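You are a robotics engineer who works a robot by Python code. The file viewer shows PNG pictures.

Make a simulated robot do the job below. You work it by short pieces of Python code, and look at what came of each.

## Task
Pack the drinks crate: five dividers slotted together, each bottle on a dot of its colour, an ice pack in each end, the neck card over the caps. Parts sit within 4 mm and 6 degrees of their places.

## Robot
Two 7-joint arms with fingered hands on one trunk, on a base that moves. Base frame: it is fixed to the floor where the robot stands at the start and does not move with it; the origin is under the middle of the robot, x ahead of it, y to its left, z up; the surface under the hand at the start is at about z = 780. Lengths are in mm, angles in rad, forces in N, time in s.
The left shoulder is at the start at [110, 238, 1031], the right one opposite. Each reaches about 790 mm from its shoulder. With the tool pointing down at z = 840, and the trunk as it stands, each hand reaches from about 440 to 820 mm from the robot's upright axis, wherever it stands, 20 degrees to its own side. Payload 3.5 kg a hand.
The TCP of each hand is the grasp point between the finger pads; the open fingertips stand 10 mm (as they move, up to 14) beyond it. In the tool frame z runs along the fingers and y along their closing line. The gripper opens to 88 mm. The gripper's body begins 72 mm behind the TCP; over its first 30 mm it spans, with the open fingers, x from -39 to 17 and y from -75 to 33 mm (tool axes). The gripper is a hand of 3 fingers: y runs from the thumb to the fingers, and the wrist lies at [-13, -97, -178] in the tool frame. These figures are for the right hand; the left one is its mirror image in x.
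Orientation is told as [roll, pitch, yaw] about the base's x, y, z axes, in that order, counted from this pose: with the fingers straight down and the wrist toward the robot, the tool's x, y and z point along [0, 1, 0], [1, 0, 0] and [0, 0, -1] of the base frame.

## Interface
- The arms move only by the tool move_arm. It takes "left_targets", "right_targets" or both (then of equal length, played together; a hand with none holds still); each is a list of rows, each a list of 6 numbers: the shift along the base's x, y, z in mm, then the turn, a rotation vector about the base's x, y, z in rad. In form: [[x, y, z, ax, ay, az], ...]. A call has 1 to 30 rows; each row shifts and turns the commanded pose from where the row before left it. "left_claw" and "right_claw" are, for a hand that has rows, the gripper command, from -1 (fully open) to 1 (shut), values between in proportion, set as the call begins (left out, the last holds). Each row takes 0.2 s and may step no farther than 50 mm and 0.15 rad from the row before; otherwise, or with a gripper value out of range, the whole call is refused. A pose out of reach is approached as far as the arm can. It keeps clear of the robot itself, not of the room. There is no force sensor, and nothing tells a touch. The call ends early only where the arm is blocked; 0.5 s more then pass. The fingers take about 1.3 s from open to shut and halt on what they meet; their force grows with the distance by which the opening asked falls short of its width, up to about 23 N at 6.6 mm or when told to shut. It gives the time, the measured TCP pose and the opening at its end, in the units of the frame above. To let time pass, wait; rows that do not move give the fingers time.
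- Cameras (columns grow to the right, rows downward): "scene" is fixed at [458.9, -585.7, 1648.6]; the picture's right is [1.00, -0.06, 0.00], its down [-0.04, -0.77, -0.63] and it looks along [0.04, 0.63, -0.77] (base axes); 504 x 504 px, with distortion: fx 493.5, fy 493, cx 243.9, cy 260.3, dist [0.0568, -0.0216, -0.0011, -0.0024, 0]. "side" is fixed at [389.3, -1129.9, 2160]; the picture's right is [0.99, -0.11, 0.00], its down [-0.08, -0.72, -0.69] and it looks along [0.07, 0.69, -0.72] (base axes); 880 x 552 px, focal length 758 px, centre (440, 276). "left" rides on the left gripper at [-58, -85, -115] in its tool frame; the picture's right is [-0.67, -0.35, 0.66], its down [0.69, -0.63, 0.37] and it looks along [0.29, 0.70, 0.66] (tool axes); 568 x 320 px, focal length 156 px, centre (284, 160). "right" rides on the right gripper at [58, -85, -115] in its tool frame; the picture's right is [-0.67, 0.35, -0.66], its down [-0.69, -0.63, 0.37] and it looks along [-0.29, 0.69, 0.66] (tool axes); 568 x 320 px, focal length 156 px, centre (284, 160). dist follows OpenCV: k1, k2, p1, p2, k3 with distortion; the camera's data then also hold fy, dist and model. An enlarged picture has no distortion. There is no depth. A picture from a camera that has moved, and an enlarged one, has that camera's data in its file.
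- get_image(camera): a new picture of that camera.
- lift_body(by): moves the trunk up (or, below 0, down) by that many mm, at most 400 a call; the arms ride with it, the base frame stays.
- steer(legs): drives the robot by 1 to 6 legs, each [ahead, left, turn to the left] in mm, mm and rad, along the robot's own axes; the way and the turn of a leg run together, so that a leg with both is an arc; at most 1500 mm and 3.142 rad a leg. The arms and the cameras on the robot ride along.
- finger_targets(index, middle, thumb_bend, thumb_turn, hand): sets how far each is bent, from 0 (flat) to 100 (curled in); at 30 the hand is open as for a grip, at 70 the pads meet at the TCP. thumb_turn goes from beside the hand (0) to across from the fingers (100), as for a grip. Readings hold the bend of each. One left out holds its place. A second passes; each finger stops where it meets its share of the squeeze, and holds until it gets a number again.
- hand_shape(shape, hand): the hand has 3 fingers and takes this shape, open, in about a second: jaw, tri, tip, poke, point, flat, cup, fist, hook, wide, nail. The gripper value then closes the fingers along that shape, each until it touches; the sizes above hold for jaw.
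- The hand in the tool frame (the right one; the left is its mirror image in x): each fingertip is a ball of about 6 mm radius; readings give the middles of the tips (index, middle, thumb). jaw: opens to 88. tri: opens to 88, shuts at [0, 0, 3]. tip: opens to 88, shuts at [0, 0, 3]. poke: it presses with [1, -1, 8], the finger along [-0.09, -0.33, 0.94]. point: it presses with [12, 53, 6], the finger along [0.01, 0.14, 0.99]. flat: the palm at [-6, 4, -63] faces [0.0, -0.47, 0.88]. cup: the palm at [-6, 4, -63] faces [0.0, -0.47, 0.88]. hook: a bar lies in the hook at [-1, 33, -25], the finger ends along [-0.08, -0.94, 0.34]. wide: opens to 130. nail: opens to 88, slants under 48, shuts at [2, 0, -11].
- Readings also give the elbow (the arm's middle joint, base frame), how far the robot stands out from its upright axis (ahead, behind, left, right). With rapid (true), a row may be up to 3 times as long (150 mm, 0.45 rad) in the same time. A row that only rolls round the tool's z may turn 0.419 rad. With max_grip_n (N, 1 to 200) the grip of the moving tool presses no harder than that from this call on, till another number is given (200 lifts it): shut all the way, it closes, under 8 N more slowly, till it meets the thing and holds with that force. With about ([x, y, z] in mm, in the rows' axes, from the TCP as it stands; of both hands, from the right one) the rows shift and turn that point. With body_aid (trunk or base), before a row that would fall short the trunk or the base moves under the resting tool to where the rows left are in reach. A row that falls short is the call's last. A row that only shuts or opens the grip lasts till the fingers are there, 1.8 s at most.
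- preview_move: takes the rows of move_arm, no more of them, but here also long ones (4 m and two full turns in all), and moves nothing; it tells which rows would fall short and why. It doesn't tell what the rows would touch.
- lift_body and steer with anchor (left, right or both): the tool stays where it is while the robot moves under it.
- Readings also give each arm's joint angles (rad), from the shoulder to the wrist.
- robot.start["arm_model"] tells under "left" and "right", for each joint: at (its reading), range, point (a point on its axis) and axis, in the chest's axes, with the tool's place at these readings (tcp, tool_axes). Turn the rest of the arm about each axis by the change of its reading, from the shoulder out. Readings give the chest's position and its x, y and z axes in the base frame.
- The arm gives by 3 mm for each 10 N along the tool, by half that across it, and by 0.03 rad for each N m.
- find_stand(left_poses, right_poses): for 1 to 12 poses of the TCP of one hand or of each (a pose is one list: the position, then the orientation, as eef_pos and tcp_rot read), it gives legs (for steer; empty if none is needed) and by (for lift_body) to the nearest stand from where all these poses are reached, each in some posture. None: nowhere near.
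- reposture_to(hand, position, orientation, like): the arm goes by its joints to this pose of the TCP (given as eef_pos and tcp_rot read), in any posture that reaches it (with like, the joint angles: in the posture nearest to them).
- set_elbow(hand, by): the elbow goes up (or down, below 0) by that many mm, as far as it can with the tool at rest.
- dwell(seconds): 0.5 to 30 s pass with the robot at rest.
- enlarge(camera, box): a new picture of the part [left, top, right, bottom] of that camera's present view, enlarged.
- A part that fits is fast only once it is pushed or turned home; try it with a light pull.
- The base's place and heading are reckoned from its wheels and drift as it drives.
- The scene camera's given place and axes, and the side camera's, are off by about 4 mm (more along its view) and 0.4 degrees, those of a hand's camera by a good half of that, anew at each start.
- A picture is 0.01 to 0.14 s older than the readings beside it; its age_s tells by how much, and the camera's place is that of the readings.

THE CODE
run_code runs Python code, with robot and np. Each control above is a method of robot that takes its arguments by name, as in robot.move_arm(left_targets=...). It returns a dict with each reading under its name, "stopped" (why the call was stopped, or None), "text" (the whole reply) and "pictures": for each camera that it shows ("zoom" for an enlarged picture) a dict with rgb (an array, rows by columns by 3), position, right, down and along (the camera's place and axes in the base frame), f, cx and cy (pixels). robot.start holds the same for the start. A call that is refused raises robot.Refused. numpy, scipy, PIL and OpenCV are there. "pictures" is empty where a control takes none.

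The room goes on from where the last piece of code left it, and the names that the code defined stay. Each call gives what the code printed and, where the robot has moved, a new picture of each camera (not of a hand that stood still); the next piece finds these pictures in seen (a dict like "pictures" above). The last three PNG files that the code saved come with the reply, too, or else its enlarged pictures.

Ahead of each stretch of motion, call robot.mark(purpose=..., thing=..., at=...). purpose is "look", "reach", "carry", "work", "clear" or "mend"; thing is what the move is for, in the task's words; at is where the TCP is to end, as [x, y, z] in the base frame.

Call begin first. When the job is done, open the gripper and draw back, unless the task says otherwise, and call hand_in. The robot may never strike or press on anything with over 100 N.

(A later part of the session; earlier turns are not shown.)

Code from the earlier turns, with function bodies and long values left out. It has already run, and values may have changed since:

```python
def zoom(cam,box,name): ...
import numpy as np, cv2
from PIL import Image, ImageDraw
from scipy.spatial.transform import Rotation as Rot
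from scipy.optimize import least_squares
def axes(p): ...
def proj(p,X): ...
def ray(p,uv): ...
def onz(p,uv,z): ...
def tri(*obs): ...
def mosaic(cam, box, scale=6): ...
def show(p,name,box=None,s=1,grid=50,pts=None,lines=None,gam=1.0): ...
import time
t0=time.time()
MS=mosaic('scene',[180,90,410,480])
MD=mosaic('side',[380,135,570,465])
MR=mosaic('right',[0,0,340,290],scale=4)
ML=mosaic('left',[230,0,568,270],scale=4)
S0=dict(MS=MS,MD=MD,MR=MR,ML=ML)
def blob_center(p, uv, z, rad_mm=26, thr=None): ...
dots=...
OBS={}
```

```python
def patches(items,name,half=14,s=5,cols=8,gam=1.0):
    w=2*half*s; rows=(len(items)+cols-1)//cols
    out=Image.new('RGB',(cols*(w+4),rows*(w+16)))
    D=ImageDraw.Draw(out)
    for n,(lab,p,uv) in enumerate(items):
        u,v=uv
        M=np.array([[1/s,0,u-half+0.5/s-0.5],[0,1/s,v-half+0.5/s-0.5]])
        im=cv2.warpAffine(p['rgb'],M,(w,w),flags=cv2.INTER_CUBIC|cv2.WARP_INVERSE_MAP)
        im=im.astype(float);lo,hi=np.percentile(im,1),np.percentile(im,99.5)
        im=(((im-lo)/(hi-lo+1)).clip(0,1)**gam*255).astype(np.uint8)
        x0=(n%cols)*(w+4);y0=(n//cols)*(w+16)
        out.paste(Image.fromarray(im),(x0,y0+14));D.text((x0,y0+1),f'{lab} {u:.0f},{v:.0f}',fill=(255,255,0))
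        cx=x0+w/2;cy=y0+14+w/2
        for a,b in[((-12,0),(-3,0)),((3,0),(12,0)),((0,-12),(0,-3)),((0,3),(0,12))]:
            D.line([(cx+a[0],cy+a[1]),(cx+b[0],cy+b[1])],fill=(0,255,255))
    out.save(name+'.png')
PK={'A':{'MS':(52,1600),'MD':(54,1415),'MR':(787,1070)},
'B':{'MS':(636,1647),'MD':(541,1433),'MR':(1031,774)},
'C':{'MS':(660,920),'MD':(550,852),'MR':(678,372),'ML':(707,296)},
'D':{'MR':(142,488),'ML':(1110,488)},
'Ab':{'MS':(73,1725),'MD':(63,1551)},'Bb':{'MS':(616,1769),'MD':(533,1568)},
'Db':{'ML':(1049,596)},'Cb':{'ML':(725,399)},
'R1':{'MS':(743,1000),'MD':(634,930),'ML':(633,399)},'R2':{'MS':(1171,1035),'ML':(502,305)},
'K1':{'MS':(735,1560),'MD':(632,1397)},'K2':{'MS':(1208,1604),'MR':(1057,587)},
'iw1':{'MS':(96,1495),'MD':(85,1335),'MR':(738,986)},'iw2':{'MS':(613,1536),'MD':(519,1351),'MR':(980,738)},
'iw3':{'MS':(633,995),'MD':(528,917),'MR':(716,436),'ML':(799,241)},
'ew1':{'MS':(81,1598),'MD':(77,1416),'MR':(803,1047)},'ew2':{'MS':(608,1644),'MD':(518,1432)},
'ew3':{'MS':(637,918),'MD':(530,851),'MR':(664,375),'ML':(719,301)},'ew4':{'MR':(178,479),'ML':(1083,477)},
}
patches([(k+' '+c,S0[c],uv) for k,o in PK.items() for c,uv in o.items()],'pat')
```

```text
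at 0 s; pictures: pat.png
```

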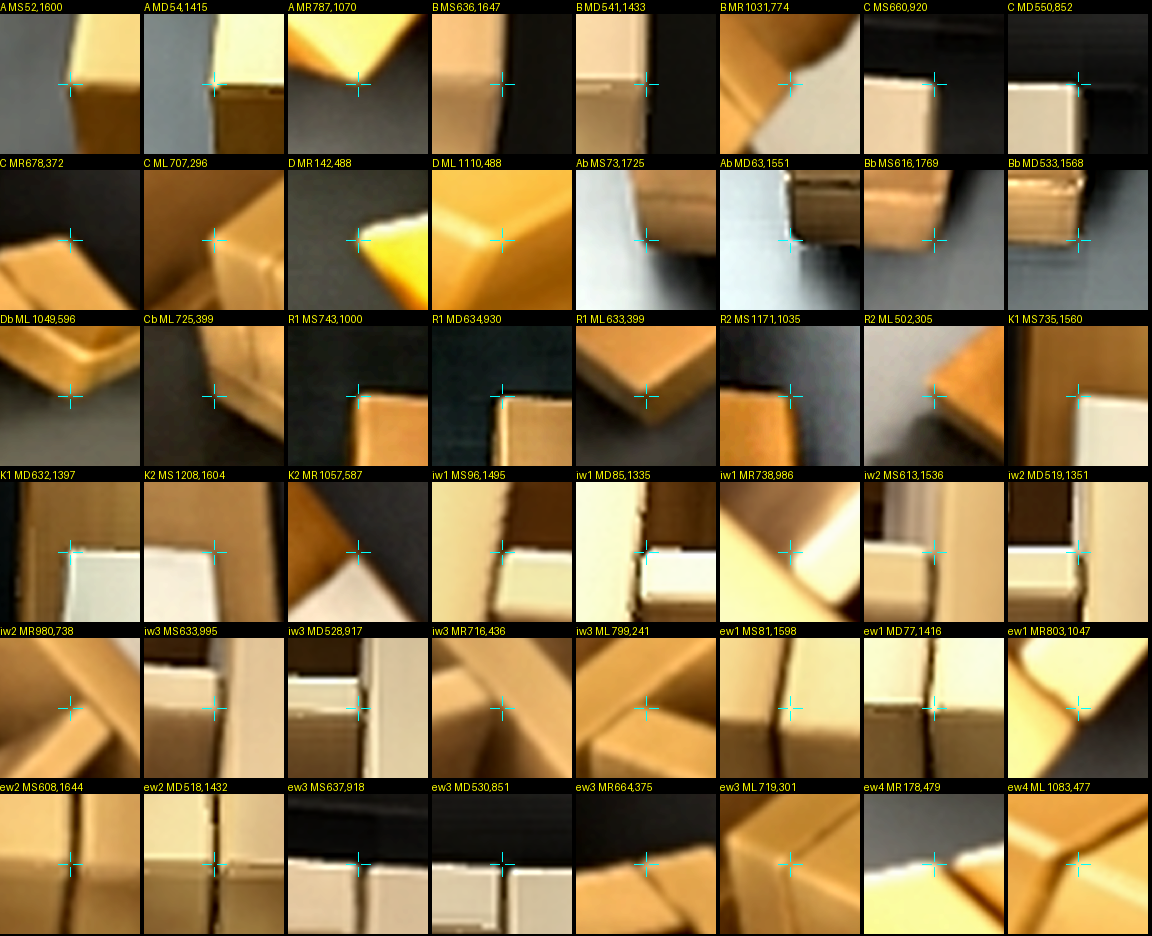

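```python
PK={'A':{'MS':(52,1600),'MD':(53.5,1415.5),'MR':(787,1070)},
'B':{'MS':(636,1647),'MD':(541,1433),'MR':(1031,774)},
'C':{'MS':(660,920),'MD':(550.3,852),'MR':(677.5,371.5),'ML':(706.5,295.5)},
'D':{'MR':(141.5,487.5),'ML':(1110,488.5)},
'Ab':{'MS':(73,1726),'MD':(63,1551)},'Bb':{'MS':(616,1771),'MD':(533,1569)},
'Db':{'ML':(1051,596.5)},'Cb':{'ML':(725,399)},
'R1':{'MS':(743,999.5),'MD':(633.5,930),'ML':(633,398.5)},'R2':{'MS':(1171,1034.5),'ML':(501,304.5)},
'K1':{'MS':(735,1560),'MD':(632,1396.5)},'K2':{'MS':(1207.5,1604),'MR':(1057,588)},
'cap00':{'MS':(358.5,392),'MD':(260,387),'ML':(409,711)},
'cap10':{'MS':(559,415),'MD':(446,403),'ML':(355,590)},
'cap20':{'MS':(729,430),'MD':(602,412),'ML':(317,515)},
'cap01':{'MS':(374,290),'MD':(270,289),'ML':(301,781)},
'cap11':{'MS':(542,301),'MD':(428,294),'ML':(261,678)},
'cap21':{'MS':(712,312),'MD':(585,300),'ML':(232,597)},
}
patches([(k+' '+c,S0[c],uv) for k,o in PK.items() if k.startswith('cap') for c,uv in o.items()],'pat',half=45,s=2,cols=6)
def tool_R(rot):
    R0=np.array([[0,1,0],[1,0,0],[0,0,-1]],float).T
    return Rot.from_euler('xyz',rot).as_matrix()@R0
st=robot.start
for h in('left','right'):
    R=tool_R(st[h+'_tcp_rot'])
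    for t in st[h+'_fingertips']:
        X=np.array(st[h+'_eef_pos'])+R@np.array(t); print(h,X,proj(MS,X),proj(MD,X))
tips=[np.array(st[h+'_eef_pos'])+tool_R(st[h+'_tcp_rot'])@np.array(t) for h in('left','right') for t in st[h+'_fingertips']]
patches([(c,S0[c],proj(S0[c],X)) for c in('MS','MD') for X in tips if proj(S0[c],X).min()>0],'pat2',half=45,s=2,cols=6)
```

```text
left [ 494.51  335.64 1047.06] [333.42  81.52] [230.58 108.78]
left [ 496.07  348.55 1046.14] [336.12  62.95] [231.7   90.83]
left [ 395.4   339.45 1049.05] [52.68 79.68] [-18.22 115.17]
right [ 507.9  -130.   1061.75] [ 473.2  1089.04] [394.37 935.18]
right [ 509.1  -144.4  1060.85] [ 482.39 1136.68] [402.96 969.2 ]
right [ 410.   -134.9  1062.55] [  82.45 1120.5 ] [ 96.69 968.27]
at 0 s; pictures: pat.png, pat2.png
```

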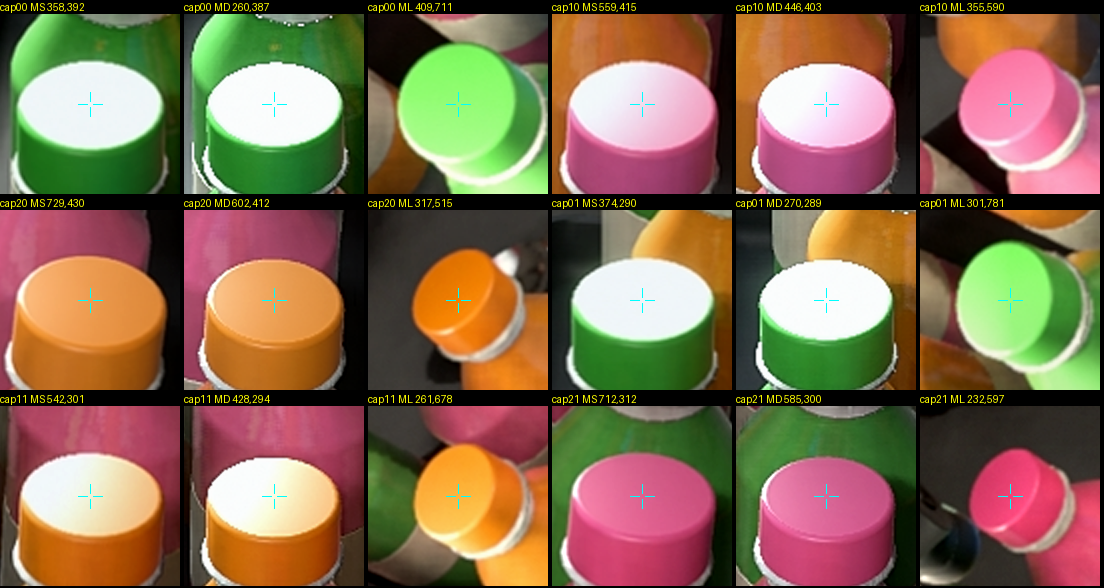

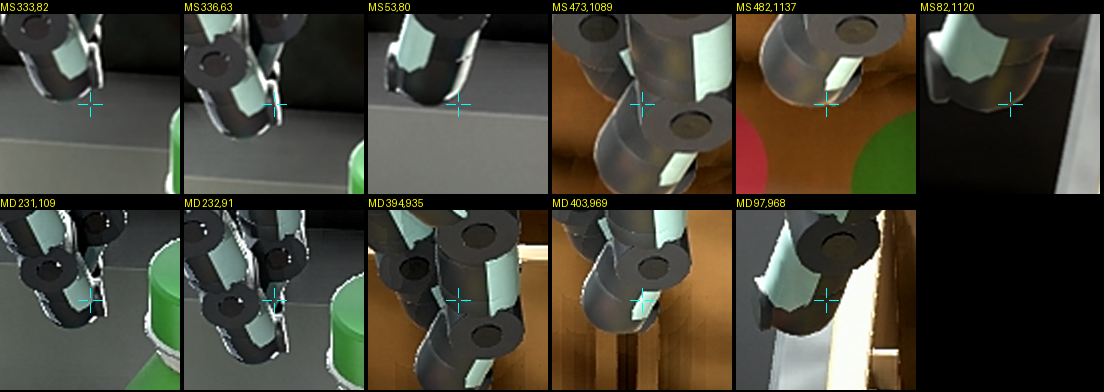

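```python
CAMOF={'MS':'scene','MD':'side','MR':'right','ML':'left'}
def corr(p,c):
    # c: 3 shift (camera axes, mm), 3 turn (camera axes, rad)
    A=axes(p); q=dict(p)
    q['position']=p['position']+np.asarray(c[:3])@A
    B=Rot.from_rotvec(c[3:6]).as_matrix().T@A
    q['right'],q['down'],q['along']=B
    return q
ANCH=[('MS',tips[0],(319,64.5)),('MS',tips[2],(37.7,63.7)),('MS',tips[4],(472.4,1113)),('MS',tips[5],(68.4,1100)),
      ('MD',tips[0],(223,108.3)),('MD',tips[4],(391.5,967.7)),('MD',tips[5],(82.2,967.3))]
free=['R1','R2','K1','K2']+[k for k in PK if k.startswith('cap')]
def crate_pt(m,u,v,z):
    c,s=np.cos(m[2]),np.sin(m[2]); return np.array([m[0]+c*u-s*v,m[1]+s*u+c*v,z])
def unpack(x):
    cams={n:x[6*i:6*i+6] for i,n in enumerate(['scene','side','right','left'])}
    m=x[24:33]; P={k:x[33+3*i:36+3*i] for i,k in enumerate(free)}
    cx,cy,th,pitch,zf,a,b,zt,z0=m
    for i in range(3):
        for j in range(4): P[('dot',i,j)]=crate_pt(m,(i-1)*pitch,(j-1.5)*pitch,zf)
    for k,(su,sv) in dict(A=(-1,-1),B=(1,-1),C=(1,1),D=(-1,1)).items():
        P[k]=crate_pt(m,su*a,sv*b,zt);P[k+'b']=crate_pt(m,su*a,sv*b,z0)
    return cams,m,P
def resid(x,verbose=False):
    cams,m,P=unpack(x); r=[]
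    Q={c:corr(S0[c],cams[CAMOF[c]]) for c in S0}
    for k,o in list(OBS.items())+list(PK.items()):
        sg=0.5 if k[0]=='dot' else 1.0
        for c,uv in o.items():
            e=proj(Q[c],P[k])-np.array(uv); r+=list(e/sg)
            if verbose and np.abs(e).max()>1.0: print(k,c,e)
    for c,X,uv in ANCH:
        e=proj(Q[c],X)-np.array(uv); r+=list(e/4)
        if verbose: print('anch',c,e)
    for n,c in cams.items():
        s=1 if n in('scene','side') else 0.55
        r+=list(c[:3]/(np.array([3,3,5])*s))+list(c[3:]/(0.005*s))
    zc=[P[k][2] for k in free if k.startswith('cap')]
    r+=list((np.array(zc)-np.mean(zc))/0.1)
    r+=[(P['R1'][2]-P['R2'][2])/0.1,(P['K1'][2]-P['K2'][2])/0.1]
    return np.array(r)
x0=np.concatenate([np.zeros(24),[493,-37,-0.145,53,786,88,150,860,780]]+[tri(*[(S0[c],uv) for c,uv in PK[k].items()])[0] for k in free])
sol=least_squares(resid,x0,x_scale='jac',loss='soft_l1')
resid(sol.x,True)
CAL,CM,P=unpack(sol.x)
cov=np.linalg.inv(sol.jac.T@sol.jac);sd=np.sqrt(np.diag(cov))
for n,c in CAL.items():print(n,c[:3],np.degrees(c[3:]))
print(CM,np.degrees(CM[2]),sd[24:33])
for k in free:print(k,P[k])
Q={c:corr(S0[c],CAL[CAMOF[c]]) for c in S0}
```

```text
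B MR [ 1.25 -0.33]
Cb ML [1.36 0.11]
R2 ML [-0.27 -1.13]
cap00 ML [0.31 1.18]
cap20 ML [-1.38 -0.91]
anch MS [ 1.39 -0.71]
anch MS [ 1.45 -3.08]
anch MS [-2.11  3.01]
anch MS [ 1.73 -0.93]
anch MD [-0.87 -0.18]
anch MD [-2.37  0.95]
anch MD [ 0.8  -1.25]
scene [-2.64  3.48  0.11] [-0.13  0.44 -0.12]
side [ 1.    0.72 -0.86] [ 0.02  0.13 -0.31]
right [-1.84 -0.64 -0.29] [0.03 0.01 0.11]
left [-1.89 -1.46 -3.2 ] [ 0.26 -0.07 -0.11]
[495.16 -39.62  -0.15  52.97 789.48  85.66 140.79 864.13 781.33] -8.331856821758173 [0.61 1.42 0.   0.15 2.02 0.25 0.4  1.85 2.08]
R1 [640.56 111.18 788.54]
R2 [797.82  85.73 788.53]
K1 [ 604.9  -125.63  791.78]
K2 [ 754.47 -150.11  791.78]
cap00 [507.63 325.83 908.26]
cap10 [583.99 308.06 908.24]
cap20 [648.33 295.88 908.23]
cap01 [517.47 389.52 908.25]
cap11 [584.51 379.52 908.24]
cap21 [651.38 368.78 908.24]
at 0 s; pictures: none, as the robot has not moved
```

```python
show(Q['MS'],'a',box=[730,920,1230,1580],s=2,grid=50,gam=0.7)
show(Q['MR'],'b',box=[690,300,1110,660],s=3,grid=50,gam=0.7)
show(Q['ML'],'c',box=[480,0,1020,420],s=2.5,grid=50,gam=0.7)
```

```text
at 0 s; pictures: a.png, b.png, c.png
```

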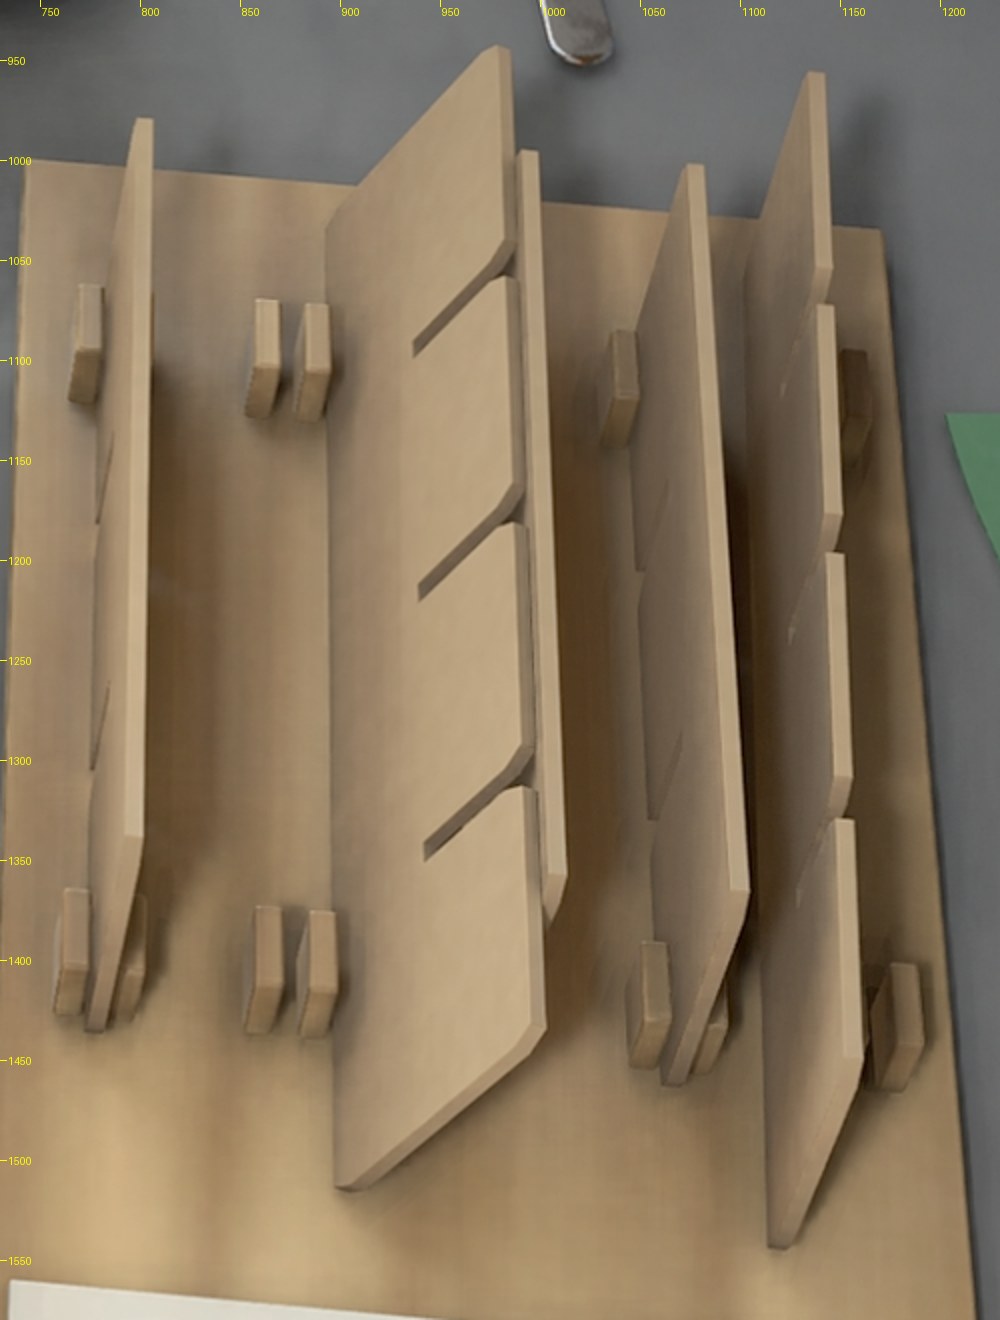

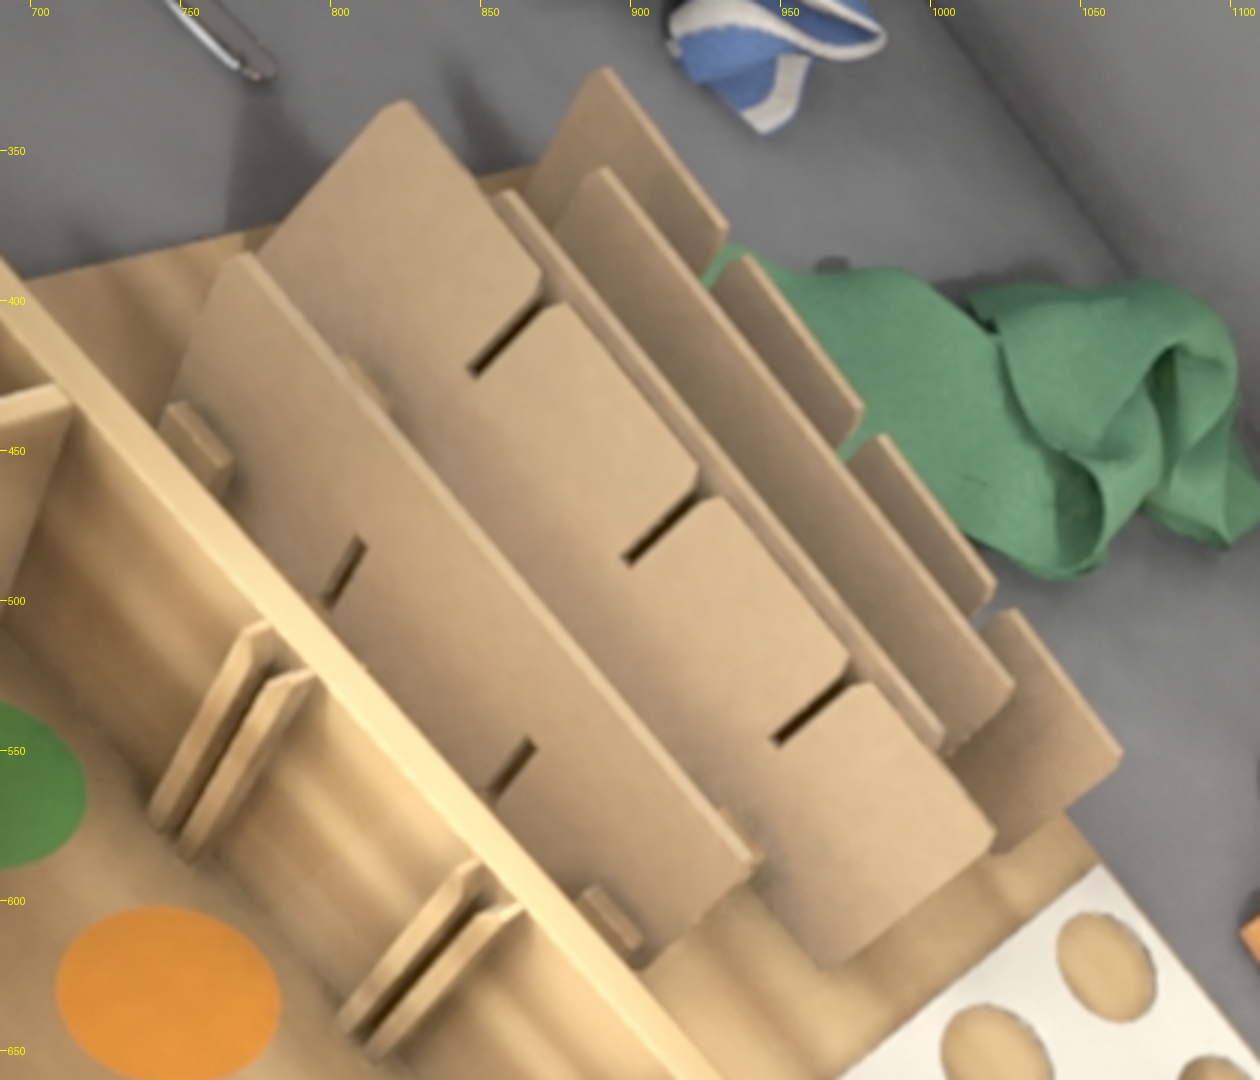

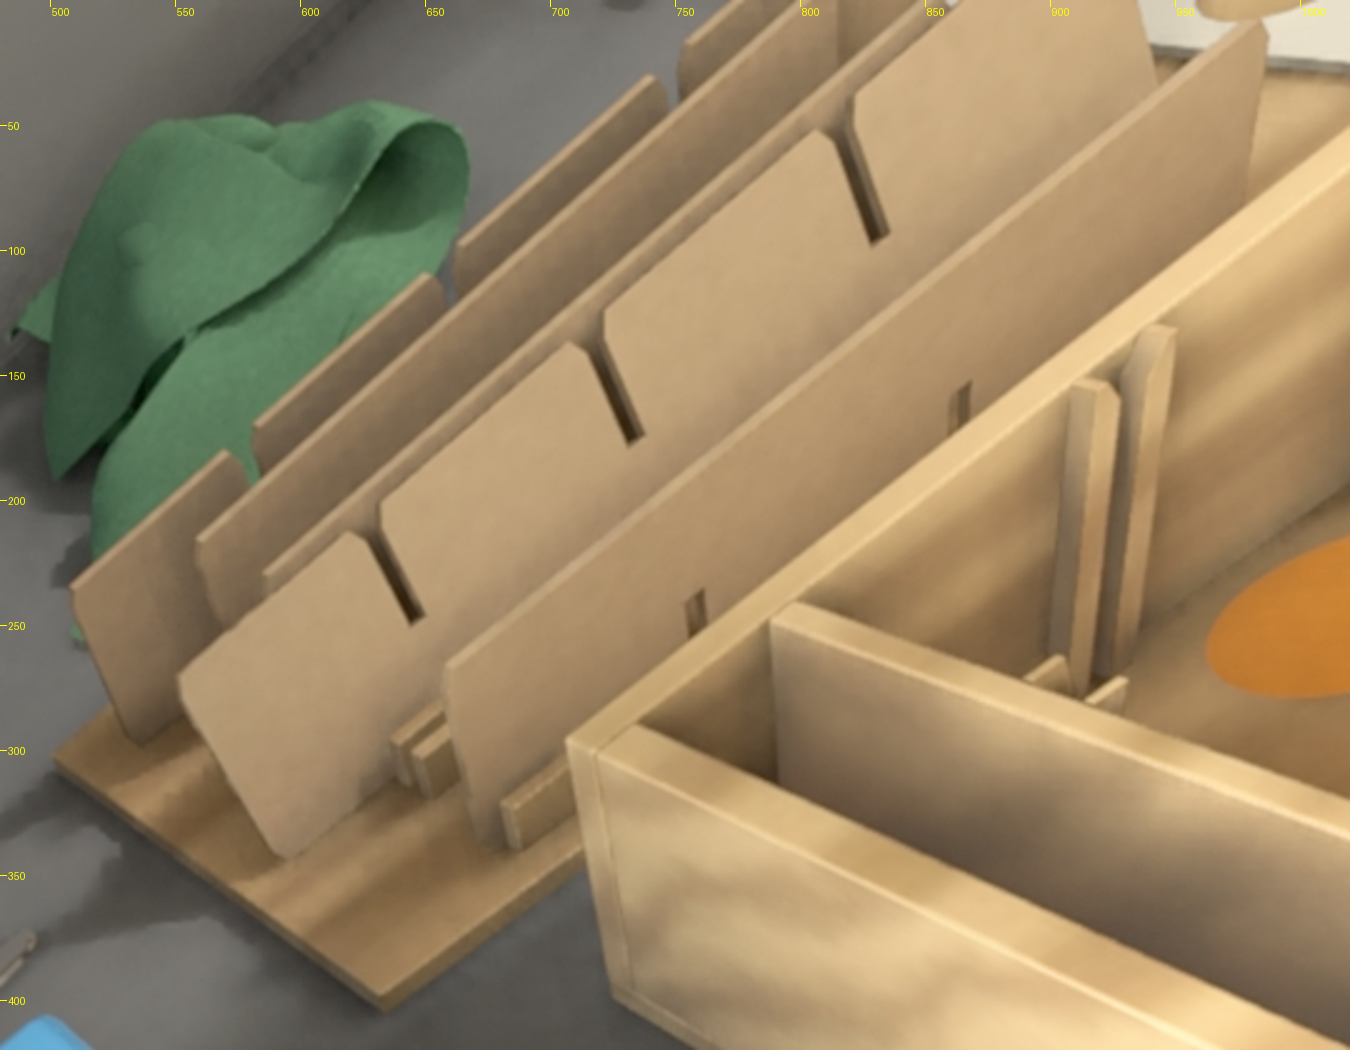

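```python
DV={1:[{'MS':(802.5,979.5),'MR':(772.3,385.3),'ML':(659.6,265.6),'MD':(679,902)},{'MS':(797,1338),'MR':(940,586),'ML':(982.4,8),'MD':(675,1197)}],
2:[{'MS':(981.5,944),'MR':(825,333.7),'ML':(552,271)},{'MS':(998.5,1433),'MR':(1021,576.3)}],
3:[{'MS':(995,995.5),'MR':(860,363.7),'ML':(586.8,229)},{'MS':(1009,1357.5),'MR':(1003.7,544)}],
4:[{'MS':(1077.5,1002.5),'MR':(892,356.3),'ML':(559.2,216)},{'MS':(1100,1365),'MR':(1027.3,528)}],
5:[{'MS':(1138.5,956),'MR':(892.3,322.7),'ML':(508.8,234.4)},{'MS':(1156.5,1447.5),'MR':(1063.7,550.3)}]}
def T(o): return tri(*[(Q[c],uv) for c,uv in o.items()])
thr=np.arctan2(*(P['R2']-P['R1'])[1::-1]); print('rack yaw',np.degrees(thr))
def torack(X):
    d=np.asarray(X)-P['R1'];c,s=np.cos(thr),np.sin(thr); return np.array([c*d[0]+s*d[1],-s*d[0]+c*d[1],d[2]])
DT={}
for k,(a,b) in DV.items():
    (A,ra),(B,rb)=T(a),T(b); DT[k]=(A,B)
    print(k,A,B,'mid',(A+B)/2,'len',np.linalg.norm(A-B).round(1),'yaw',np.degrees(np.arctan2(-(A-B)[0],(A-B)[1])).round(2),ra,rb)
    print('   rack',torack(A),torack(B))
zr=P['R1'][2]
for n,uv in dict(b1=(778,1435.5),b2=(902.5,1514),b2f=(897,1034),b4=(1066.5,1461.5),b5=(1119,1543.5)).items(): print(n,torack(onz(Q['MS'],uv,zr)))
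for n,uv in dict(c1=(763,1427),c2a=(860,1437),c2b=(887,1439),c4a=(1051,1454),c5b=(1174,1465),c2a_=(860,1127),c2b_=(884,1130)).items(): print(n,torack(onz(Q['MS'],uv,zr)))
```

```text
rack yaw -9.190575272135252
1 [649.62  69.15 849.74] [625.17 -78.81 849.41] mid [637.39  -4.83 849.58] len 150.0 yaw -9.38 [0.1  0.4  0.72 0.32] [0.27 0.36 0.6  0.13]
   rack [ 15.66 -40.04  61.2 ] [  15.15 -190.     60.87]
2 [716.85  85.98 845.27] [ 684.8  -114.01  844.4 ] mid [700.83 -14.01 844.84] len 202.5 yaw -9.1 [0.23 0.62 0.47] [0.36 0.36]
   rack [ 79.34 -12.69  56.73] [  79.64 -215.23   55.86]
3 [715.84  58.42 849.69] [692.01 -89.39 848.47] mid [703.92 -15.49 849.08] len 149.7 yaw -9.16 [0.07 0.45 0.46] [0.07 0.07]
   rack [ 82.74 -40.06  61.15] [  82.82 -189.77   59.93]
4 [744.43  53.87 849.5 ] [720.42 -93.86 848.79] mid [732.43 -19.99 849.14] len 149.7 yaw -9.23 [0.27 0.5  0.74] [0.08 0.08]
   rack [111.69 -39.98  60.96] [ 111.58 -189.65   60.24]
5 [770.21  73.64 849.74] [ 731.38 -125.13  849.36] mid [750.8  -25.74 849.55] len 202.5 yaw -11.05 [0.12 0.82 0.91] [0.1 0.1]
   rack [133.98 -16.34  61.2 ] [ 127.4  -218.77   60.82]
b1 [  16.07 -189.13    0.  ]
b2 [  57.37 -214.92    0.  ]
b2f [ 57.55 -10.62   0.  ]
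b4 [ 112.13 -189.22    0.  ]
b5 [ 127.84 -218.62    0.  ]
c1 [  10.99 -186.33    0.  ]
c2a [  43.48 -186.86    0.  ]
c2b [  52.51 -186.7     0.  ]
c4a [ 107.09 -186.84    0.  ]
c5b [ 147.81 -186.85    0.  ]
c2a_ [ 43.73 -55.75   0.  ]
c2b_ [ 52.41 -56.21  -0.  ]
at 0 s; pictures: none, as the robot has not moved
```

```python
sc=corr(st['pictures']['scene'],CAL['scene']); sd_=corr(st['pictures']['side'],CAL['side'])
print('shelf',tri((sc,(430,286)),(sd_,(544,281))),tri((sc,(405,125)),(sd_,(540,190))))
for uv in[(549,404),(778,414),(530,9),(661,11)]: print(uv,onz(sd_,uv,1330))
print('wall/table',onz(Q['MS'],(800,288),781),onz(Q['MS'],(1000,302),781),onz(Q['MS'],(288,255),781), onz(sd_,(358,550),781))
def ortho(p,org,eu,ev,nu,nv,s=0.25):
    gu=np.arange(nu[0],nu[1],s)+s/2;gv=np.arange(nv[1],nv[0],-s)-s/2
    X=np.asarray(org)+gu[None,:,None]*np.asarray(eu)+gv[:,None,None]*np.asarray(ev)
    m=(proj(p,X)-0.5).astype(np.float32)
    im=cv2.remap(p['rgb'],m[...,0],m[...,1],cv2.INTER_CUBIC)
    I=Image.fromarray(im);D=ImageDraw.Draw(I)
    for u in range(int(np.ceil(nu[0]/10))*10,int(nu[1]),10):
        x=(u-nu[0])/s;D.line([(x,0),(x,6)],fill=(255,255,0))
        if u%20==0:D.text((x+2,6),str(u),fill=(255,255,0))
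    for v in range(int(np.ceil(nv[0]/10))*10,int(nv[1]),10):
        y=(nv[1]-v)/s;D.line([(0,y),(6,y)],fill=(255,255,0))
        if v%20==0:D.text((8,y-5),str(v),fill=(255,255,0))
    return I
def stack(ims,name,horiz=False):
    if horiz:
        out=Image.new('RGB',(sum(i.width+4 for i in ims),max(i.height for i in ims)));x=0
        for i in ims: out.paste(i,(x,0));x+=i.width+4
    else:
        out=Image.new('RGB',(max(i.width for i in ims),sum(i.height+4 for i in ims)));y=0
        for i in ims: out.paste(i,(0,y));y+=i.height+4
    out.save(name+'.png')
th=CM[2];EU=np.array([np.cos(th),np.sin(th),0]);EV=np.array([-np.sin(th),np.cos(th),0]);EZ=np.array([0,0,1.])
C0=np.array([CM[0],CM[1],0])
stack([ortho(Q[c],C0+EZ*CM[7],EU,EV,(-100,100),(-150,150),0.33) for c in('MS','MR')],'a',True)
# far wall plane (u=+79.7) and guide front plane
stack([ortho(Q['MR'],C0+EU*u,-EV,EZ,(-120,120),(780,875),0.2) for u in(79.7,72.7)]+[ortho(Q['MS'],C0+EV*106,EU,EZ,(-120,120),(780,875),0.2)],'b')
A,B=DT[1];e=(B-A)/np.linalg.norm(B-A);m=(A+B)/2;m[2]=0
A2,B2=DT[2];e2=(B2-A2)/np.linalg.norm(B2-A2);m2=(A2+B2)/2
ru=np.array([np.cos(thr),np.sin(thr),0]);rv=np.array([-np.sin(thr),np.cos(thr),0])
up2=ru*np.sin(np.radians(21.5))+EZ*np.cos(np.radians(21.5))
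stack([ortho(Q['MR'],m-1.5*ru,-rv,EZ,(-120,120),(780,860),0.2),ortho(Q['MR'],m2-1.5*ru,-rv,up2,(-120,120),(-70,10),0.2),ortho(Q['MS'],m2-1.5*(ru*np.cos(.375)-EZ*np.sin(.375)),-rv,up2,(-120,120),(-70,10),0.2)],'c')
```

```text
shelf (array([ 641.88, -335.85, 1290.41]), array([2.15, 2.15])) (array([ 678.88, -111.67, 1292.93]), array([3.48, 3.48]))
(549, 404) [ 594.62 -587.44 1330.  ]
(778, 414) [ 886.35 -632.41 1330.  ]
(530, 9) [ 769.32  473.25 1330.  ]
(661, 11) [1065.01  435.9  1330.  ]
wall/table [729.1  549.38 781.  ] [821.69 533.97 781.  ] [488.55 587.17 781.  ] [ 308.55 -511.63  781.  ]
at 0 s; pictures: a.png, b.png, c.png
```

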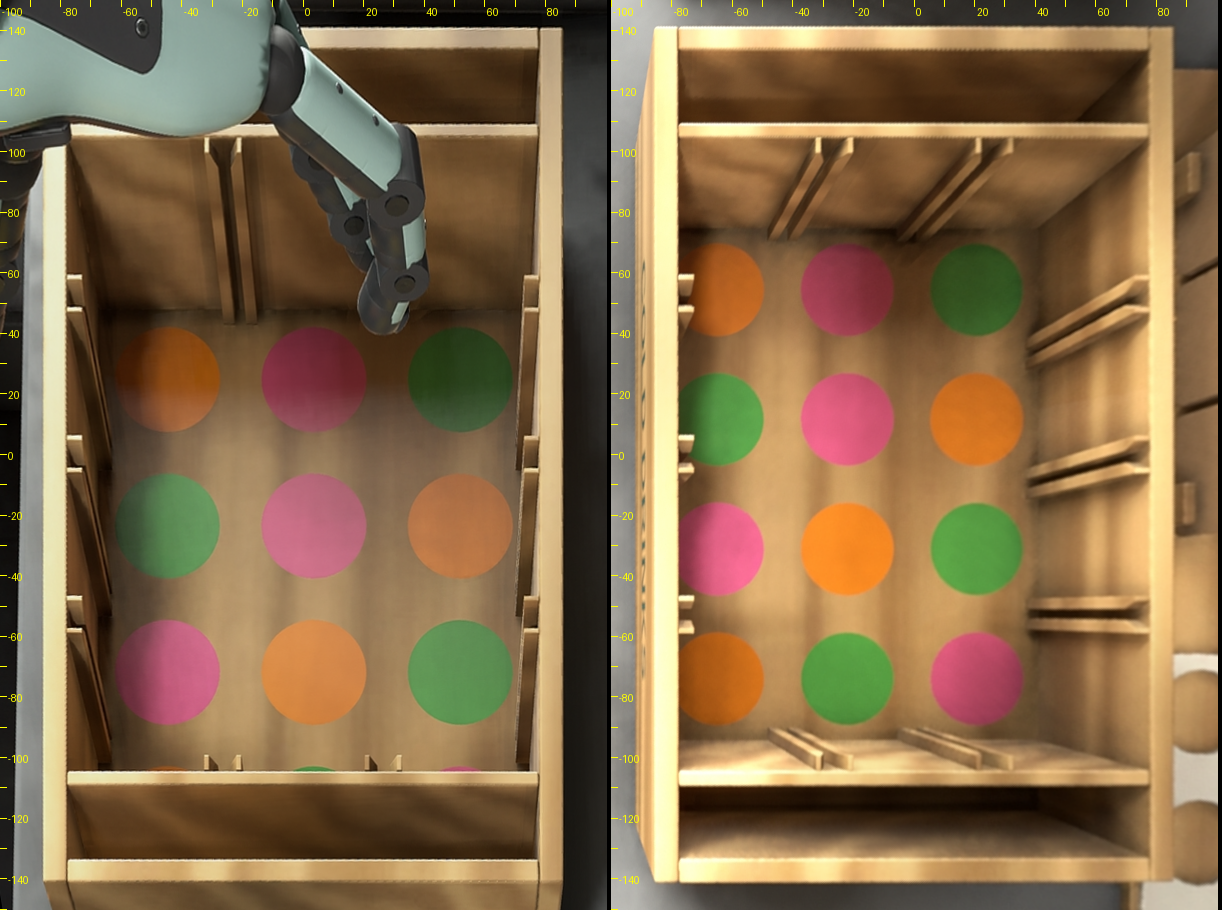

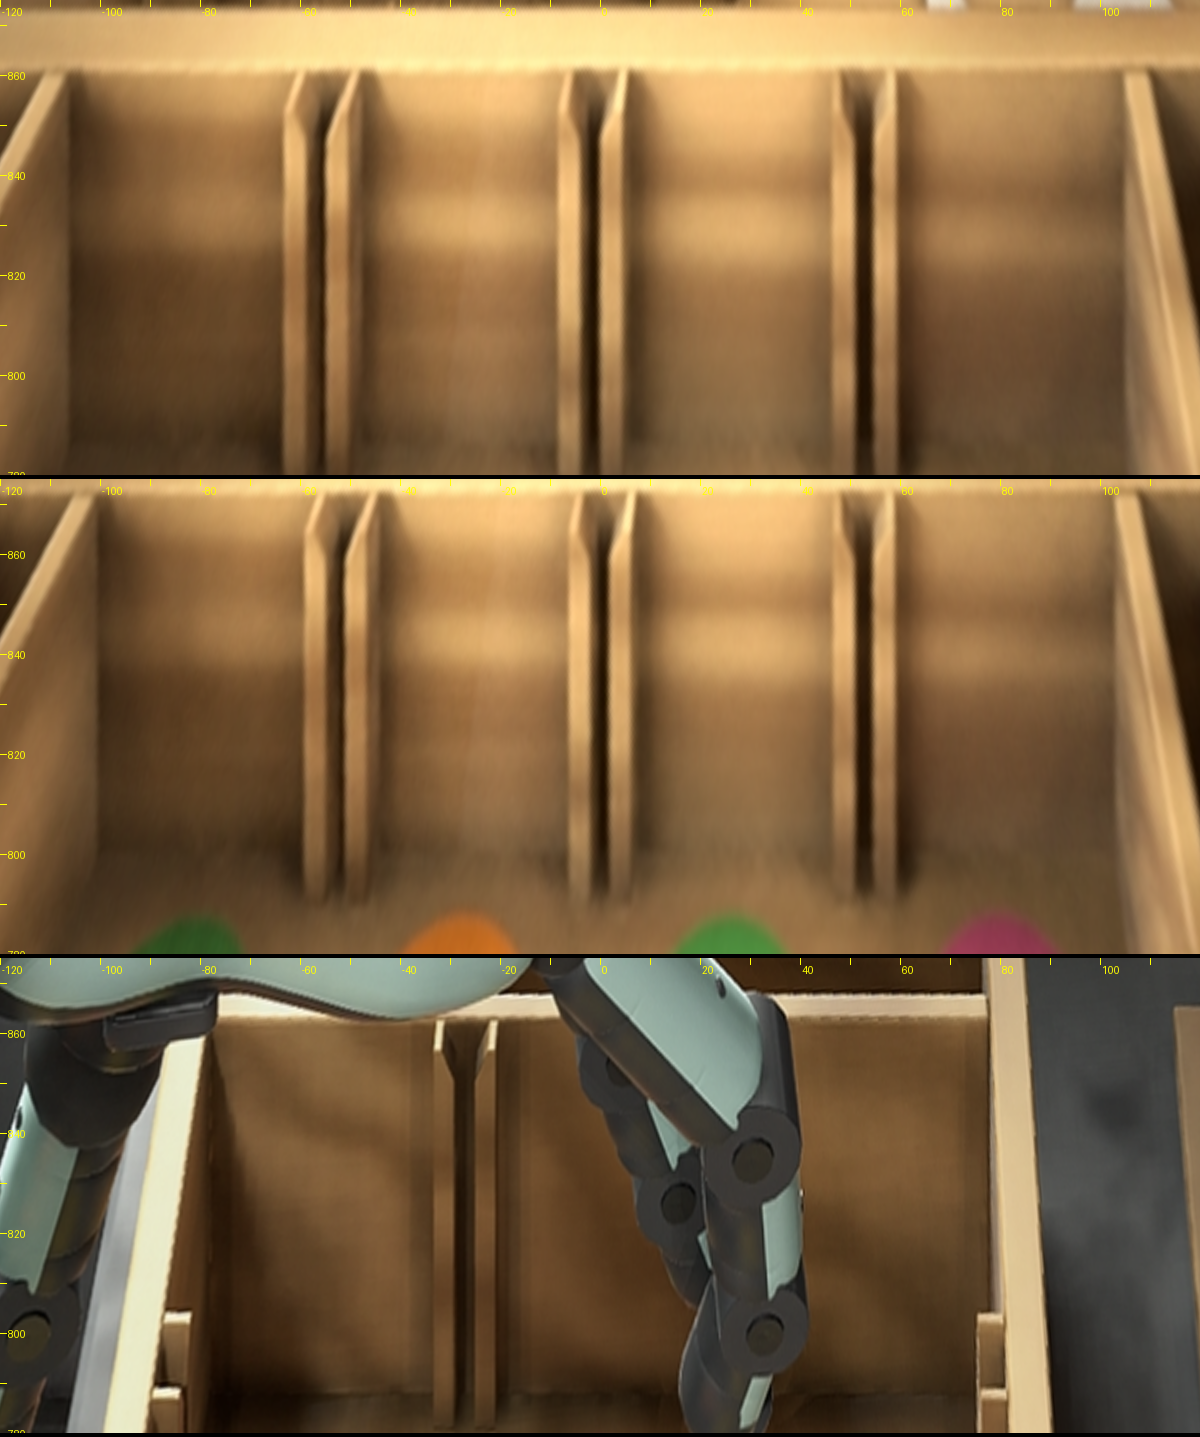

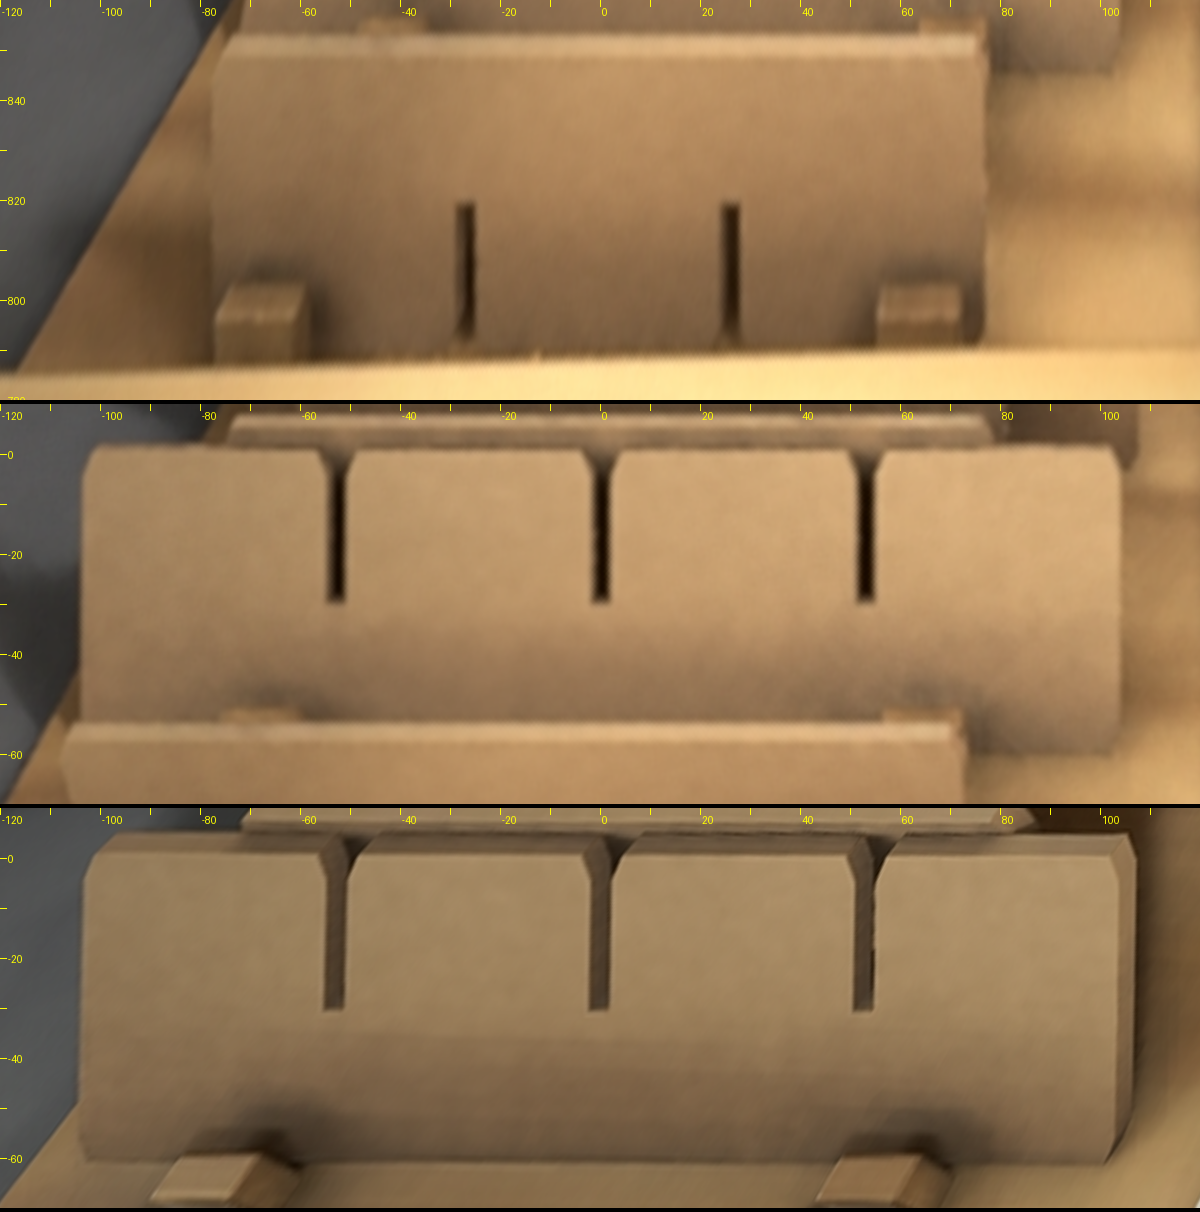

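```python
from scipy.spatial.transform import Slerp
def Rz(a): return Rot.from_rotvec([0,0,a]).as_matrix()
R00=tool_R([0,0,0])
def TR(yaw_deg,pitch_deg=0,roll_deg=0):
    # pitch about the horizontal axis across the closing line, roll about the closing line, then yaw
    return Rz(np.radians(yaw_deg))@Rot.from_euler('xy',[roll_deg,pitch_deg],degrees=True).as_matrix()@R00
CMD={h:[np.array(st[h+'_eef_pos'],float),tool_R(st[h+'_tcp_rot'])] for h in('left','right')}
LAST=st
def plan(h,wps,blend=0.3,start=None):
    # wps: (pos,R or None,speed mm/s)
    p0,R0=start if start is not None else CMD[h]
    ps=[p0];Rs=[R0];ts=[0]
    for p,R,v in wps:
        R=Rs[-1] if R is None else R; p=np.asarray(p,float)
        a=Rot.from_matrix(R@Rs[-1].T).magnitude()
        ts.append(ts[-1]+max(np.linalg.norm(p-ps[-1])/v,a/0.68,0.01));ps.append(p);Rs.append(R)
    ps=np.array(ps);rv=np.array([Rot.from_matrix(R@R0.T).as_rotvec() for R in Rs])
    Tt=ts[-1]+blend; n=max(1,int(np.ceil(Tt/0.2-0.15)))
    k=np.linspace(-blend,0,21) if blend>0 else np.zeros(1)
    out=[]
    for t in np.linspace(0,Tt,n+1)[1:]:
        f=lambda A:np.array([np.interp(t+k,ts,A[:,i]).mean() for i in range(3)])
        out.append((f(ps),Rot.from_rotvec(f(rv)).as_matrix()@R0))
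    return out
def rows_of(h,poses,start=None):
    p,R=start if start is not None else CMD[h]; rows=[]
    for q,S in poses:
        rows.append([float(v) for v in list(q-p)+list(Rot.from_matrix(S@R.T).as_rotvec())]);p,R=q,S
    return rows
def meas(h,r=None):
    r=r or LAST; return np.array(r[h+'_eef_pos'],float),tool_R(r[h+'_tcp_rot'])
def claw(w): return float(np.clip(1-w/44,-1,1))
def report(h):
    p,R=meas(h)
    print(h,'t',LAST['time'],'stopped',LAST['stopped'],'pos',p,'err',p-CMD[h][0],'rot err deg',np.degrees(Rot.from_matrix(R@CMD[h][1].T).as_rotvec()),'open',LAST[h+'_opening'],'elbow',LAST[h+'_elbow'])
def run(poses,claws={},**kw):
    global LAST
    n=max(len(v) for v in poses.values());args=dict(kw)
    for h,ps in poses.items():
        rows=rows_of(h,ps); rows+=[[0.]*6]*(n-len(rows)); args[h+'_targets']=rows
        if h in claws and claws[h] is not None: args[h+'_claw']=claws[h]
    LAST=robot.move_arm(**args)
    for h,ps in poses.items():
        CMD[h]=[ps[-1][0].copy(),ps[-1][1].copy()]; report(h)
    if LAST['stopped']: print(LAST['text']); raise RuntimeError('stopped')
    return LAST
def go(h,wps,c=None,blend=0.3,**kw): return run({h:plan(h,wps,blend)},{h:c},**kw)
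def grip(h,c,n=1,**kw): return run({h:[tuple(CMD[h])]*n},{h:c},**kw)
def preview(h,wps,blend=0.3):
    r=robot.preview_move(**{h+'_targets':rows_of(h,plan(h,wps,blend))});print(r['text']);return r
def mark(purpose,thing,at): robot.mark(purpose=purpose,thing=thing,at=[float(round(v,1)) for v in at])
A,B=DT[5];e5=(A-B)/np.linalg.norm(A-B);n5=np.array([e5[1],-e5[0],0]);m5=(A+B)/2
g5=m5+e5*24
hov=g5+n5*1.5+EZ*30
wps=[(hov+[-40,-15,55],TR(-11.05),220),(hov,None,120)]
r=preview('right',wps);print(r.keys())
preview('right',wps+[(hov-EZ*45,None,100)])
```

```text
every row is in reach
right fingertips at the last pose, as now bent (base frame): [[805.0, -7.0, 879.0], [804.0, -21.0, 878.0], [707.0, 7.0, 880.0]]
dict_keys(['stopped', 'text', 'every row is in reach', 'right fingertips at the last pose, as now bent (base frame)', 'pictures'])
every row is in reach
right fingertips at the last pose, as now bent (base frame): [[806.0, -7.0, 834.0], [804.0, -21.0, 833.0], [707.0, 7.0, 835.0]]
at 0 s; pictures: scene, side
```

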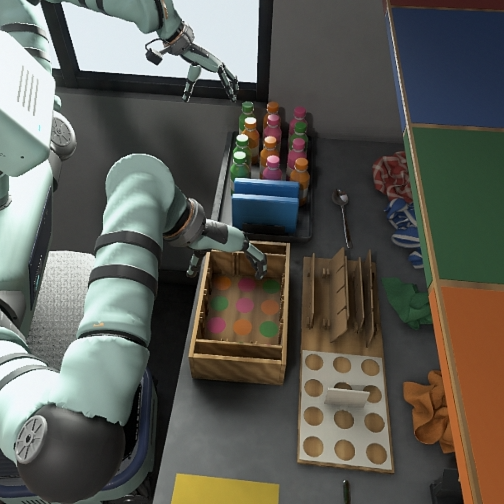

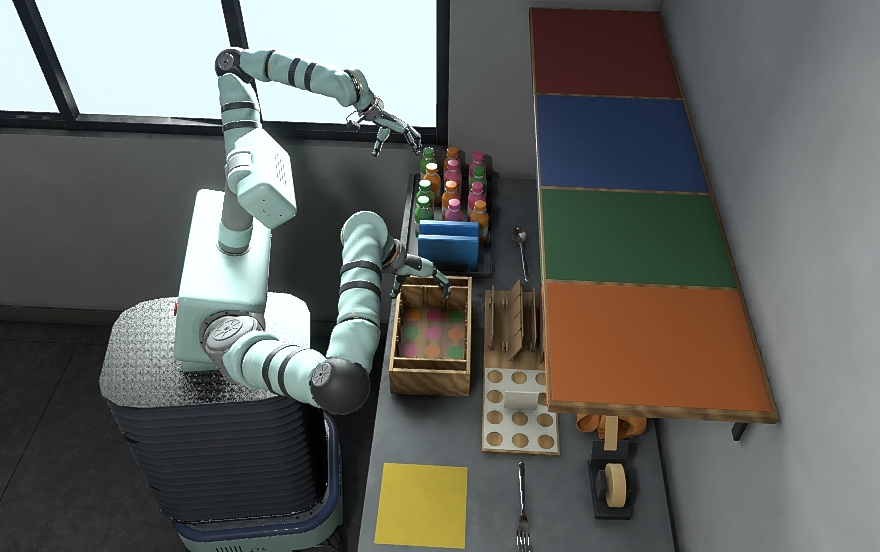

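```python
mark('reach','long divider',hov)
r=go('right',wps,claw(10))
print(r['text'])
def snap(cam,center=None,scale=6,name=None):
    # one sharp enlarged picture round a 3D point (or pixel), with calibration applied
    b=corr(robot.get_image(camera=cam)['pictures'][cam],CAL[cam]);H,W=b['rgb'].shape[:2]
    uv=proj(b,center) if len(center)==3 else np.array(center)
    w,h=W/scale,H/scale
    l=int(np.clip(uv[0]-w/2,0,W-w));t=int(np.clip(uv[1]-h/2,0,H-h))
    raw=robot.enlarge(camera=cam,box=[l,t,l+int(w),t+int(h)])['pictures']['zoom']
    q=corr(raw,CAL[cam]);q['raw']=raw;q['cam']=cam
    return q
def tipsW(h):
    p,R=meas(h);return [p+R@np.array(t) for t in LAST[h+'_fingertips']]
a=snap('scene',hov,6);b=snap('right',hov-EZ*15,3)
show(a,'a',s=2,pts=tipsW('right'),lines=[list(DT[k]) for k in DT],gam=0.7)
show(b,'b',s=2,pts=tipsW('right'),lines=[list(DT[k]) for k in DT],gam=0.7)
```

```text
right t 3.0 stopped None pos [759.5   1.  879.5] err [ 2.63  3.48 -0.1 ] rot err deg [ 0.18  0.02 -0.01] open 9.7 elbow [400.3, -122.8, 1056.6]
time: 3.0
left_eef_pos: [445.6, 340.0, 1049.1]
left_tcp_rot: [-0.001, 0.001, 0.003]
left_opening: 87.4
left_shape: jaw
left_bend: [30.0, 30.0, 30.0, 97.0]
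left_fingertips: [[-4.6, 48.8, 2.3], [8.3, 50.4, 3.2], [-0.5, -50.3, 0.4]]
left_joint angles: [0.901, 2.332, -0.291, 2.161, 2.299, -1.136, 0.925]
left_elbow: [83.7, 469.9, 1223.2]
right_eef_pos: [759.5, 1.0, 879.5]
right_tcp_rot: [0.003, 0.001, -0.193]
right_opening: 9.7
right_shape: jaw
right_bend: [65.0, 65.0, 66.0, 100.0]
right_fingertips: [[5.3, 11.3, 2.9], [-9.2, 10.9, 3.1], [0.3, -10.8, 1.7]]
right_joint angles: [1.953, 0.138, -1.347, 0.302, -2.339, 1.326, -2.646]
right_elbow: [400.3, -122.8, 1056.6]
right joints allow a turn about the tool's z of: [0.0, -0.349]
trunk travel left (down, up): [-125.0, 330.0]
robot x, y, heading: [3.5, -1.8, 0.001]
stands out: [803.0, 237.0, 549.0, 308.0]
chest position: [58.7, 2.0, 1039.0]
chest axes: [[0.9582, -0.0004, -0.2863], [0.0, 1.0, -0.0013], [0.2863, 0.0012, 0.9582]]
at 3 s; pictures: scene, right, side, a.png, b.png
```

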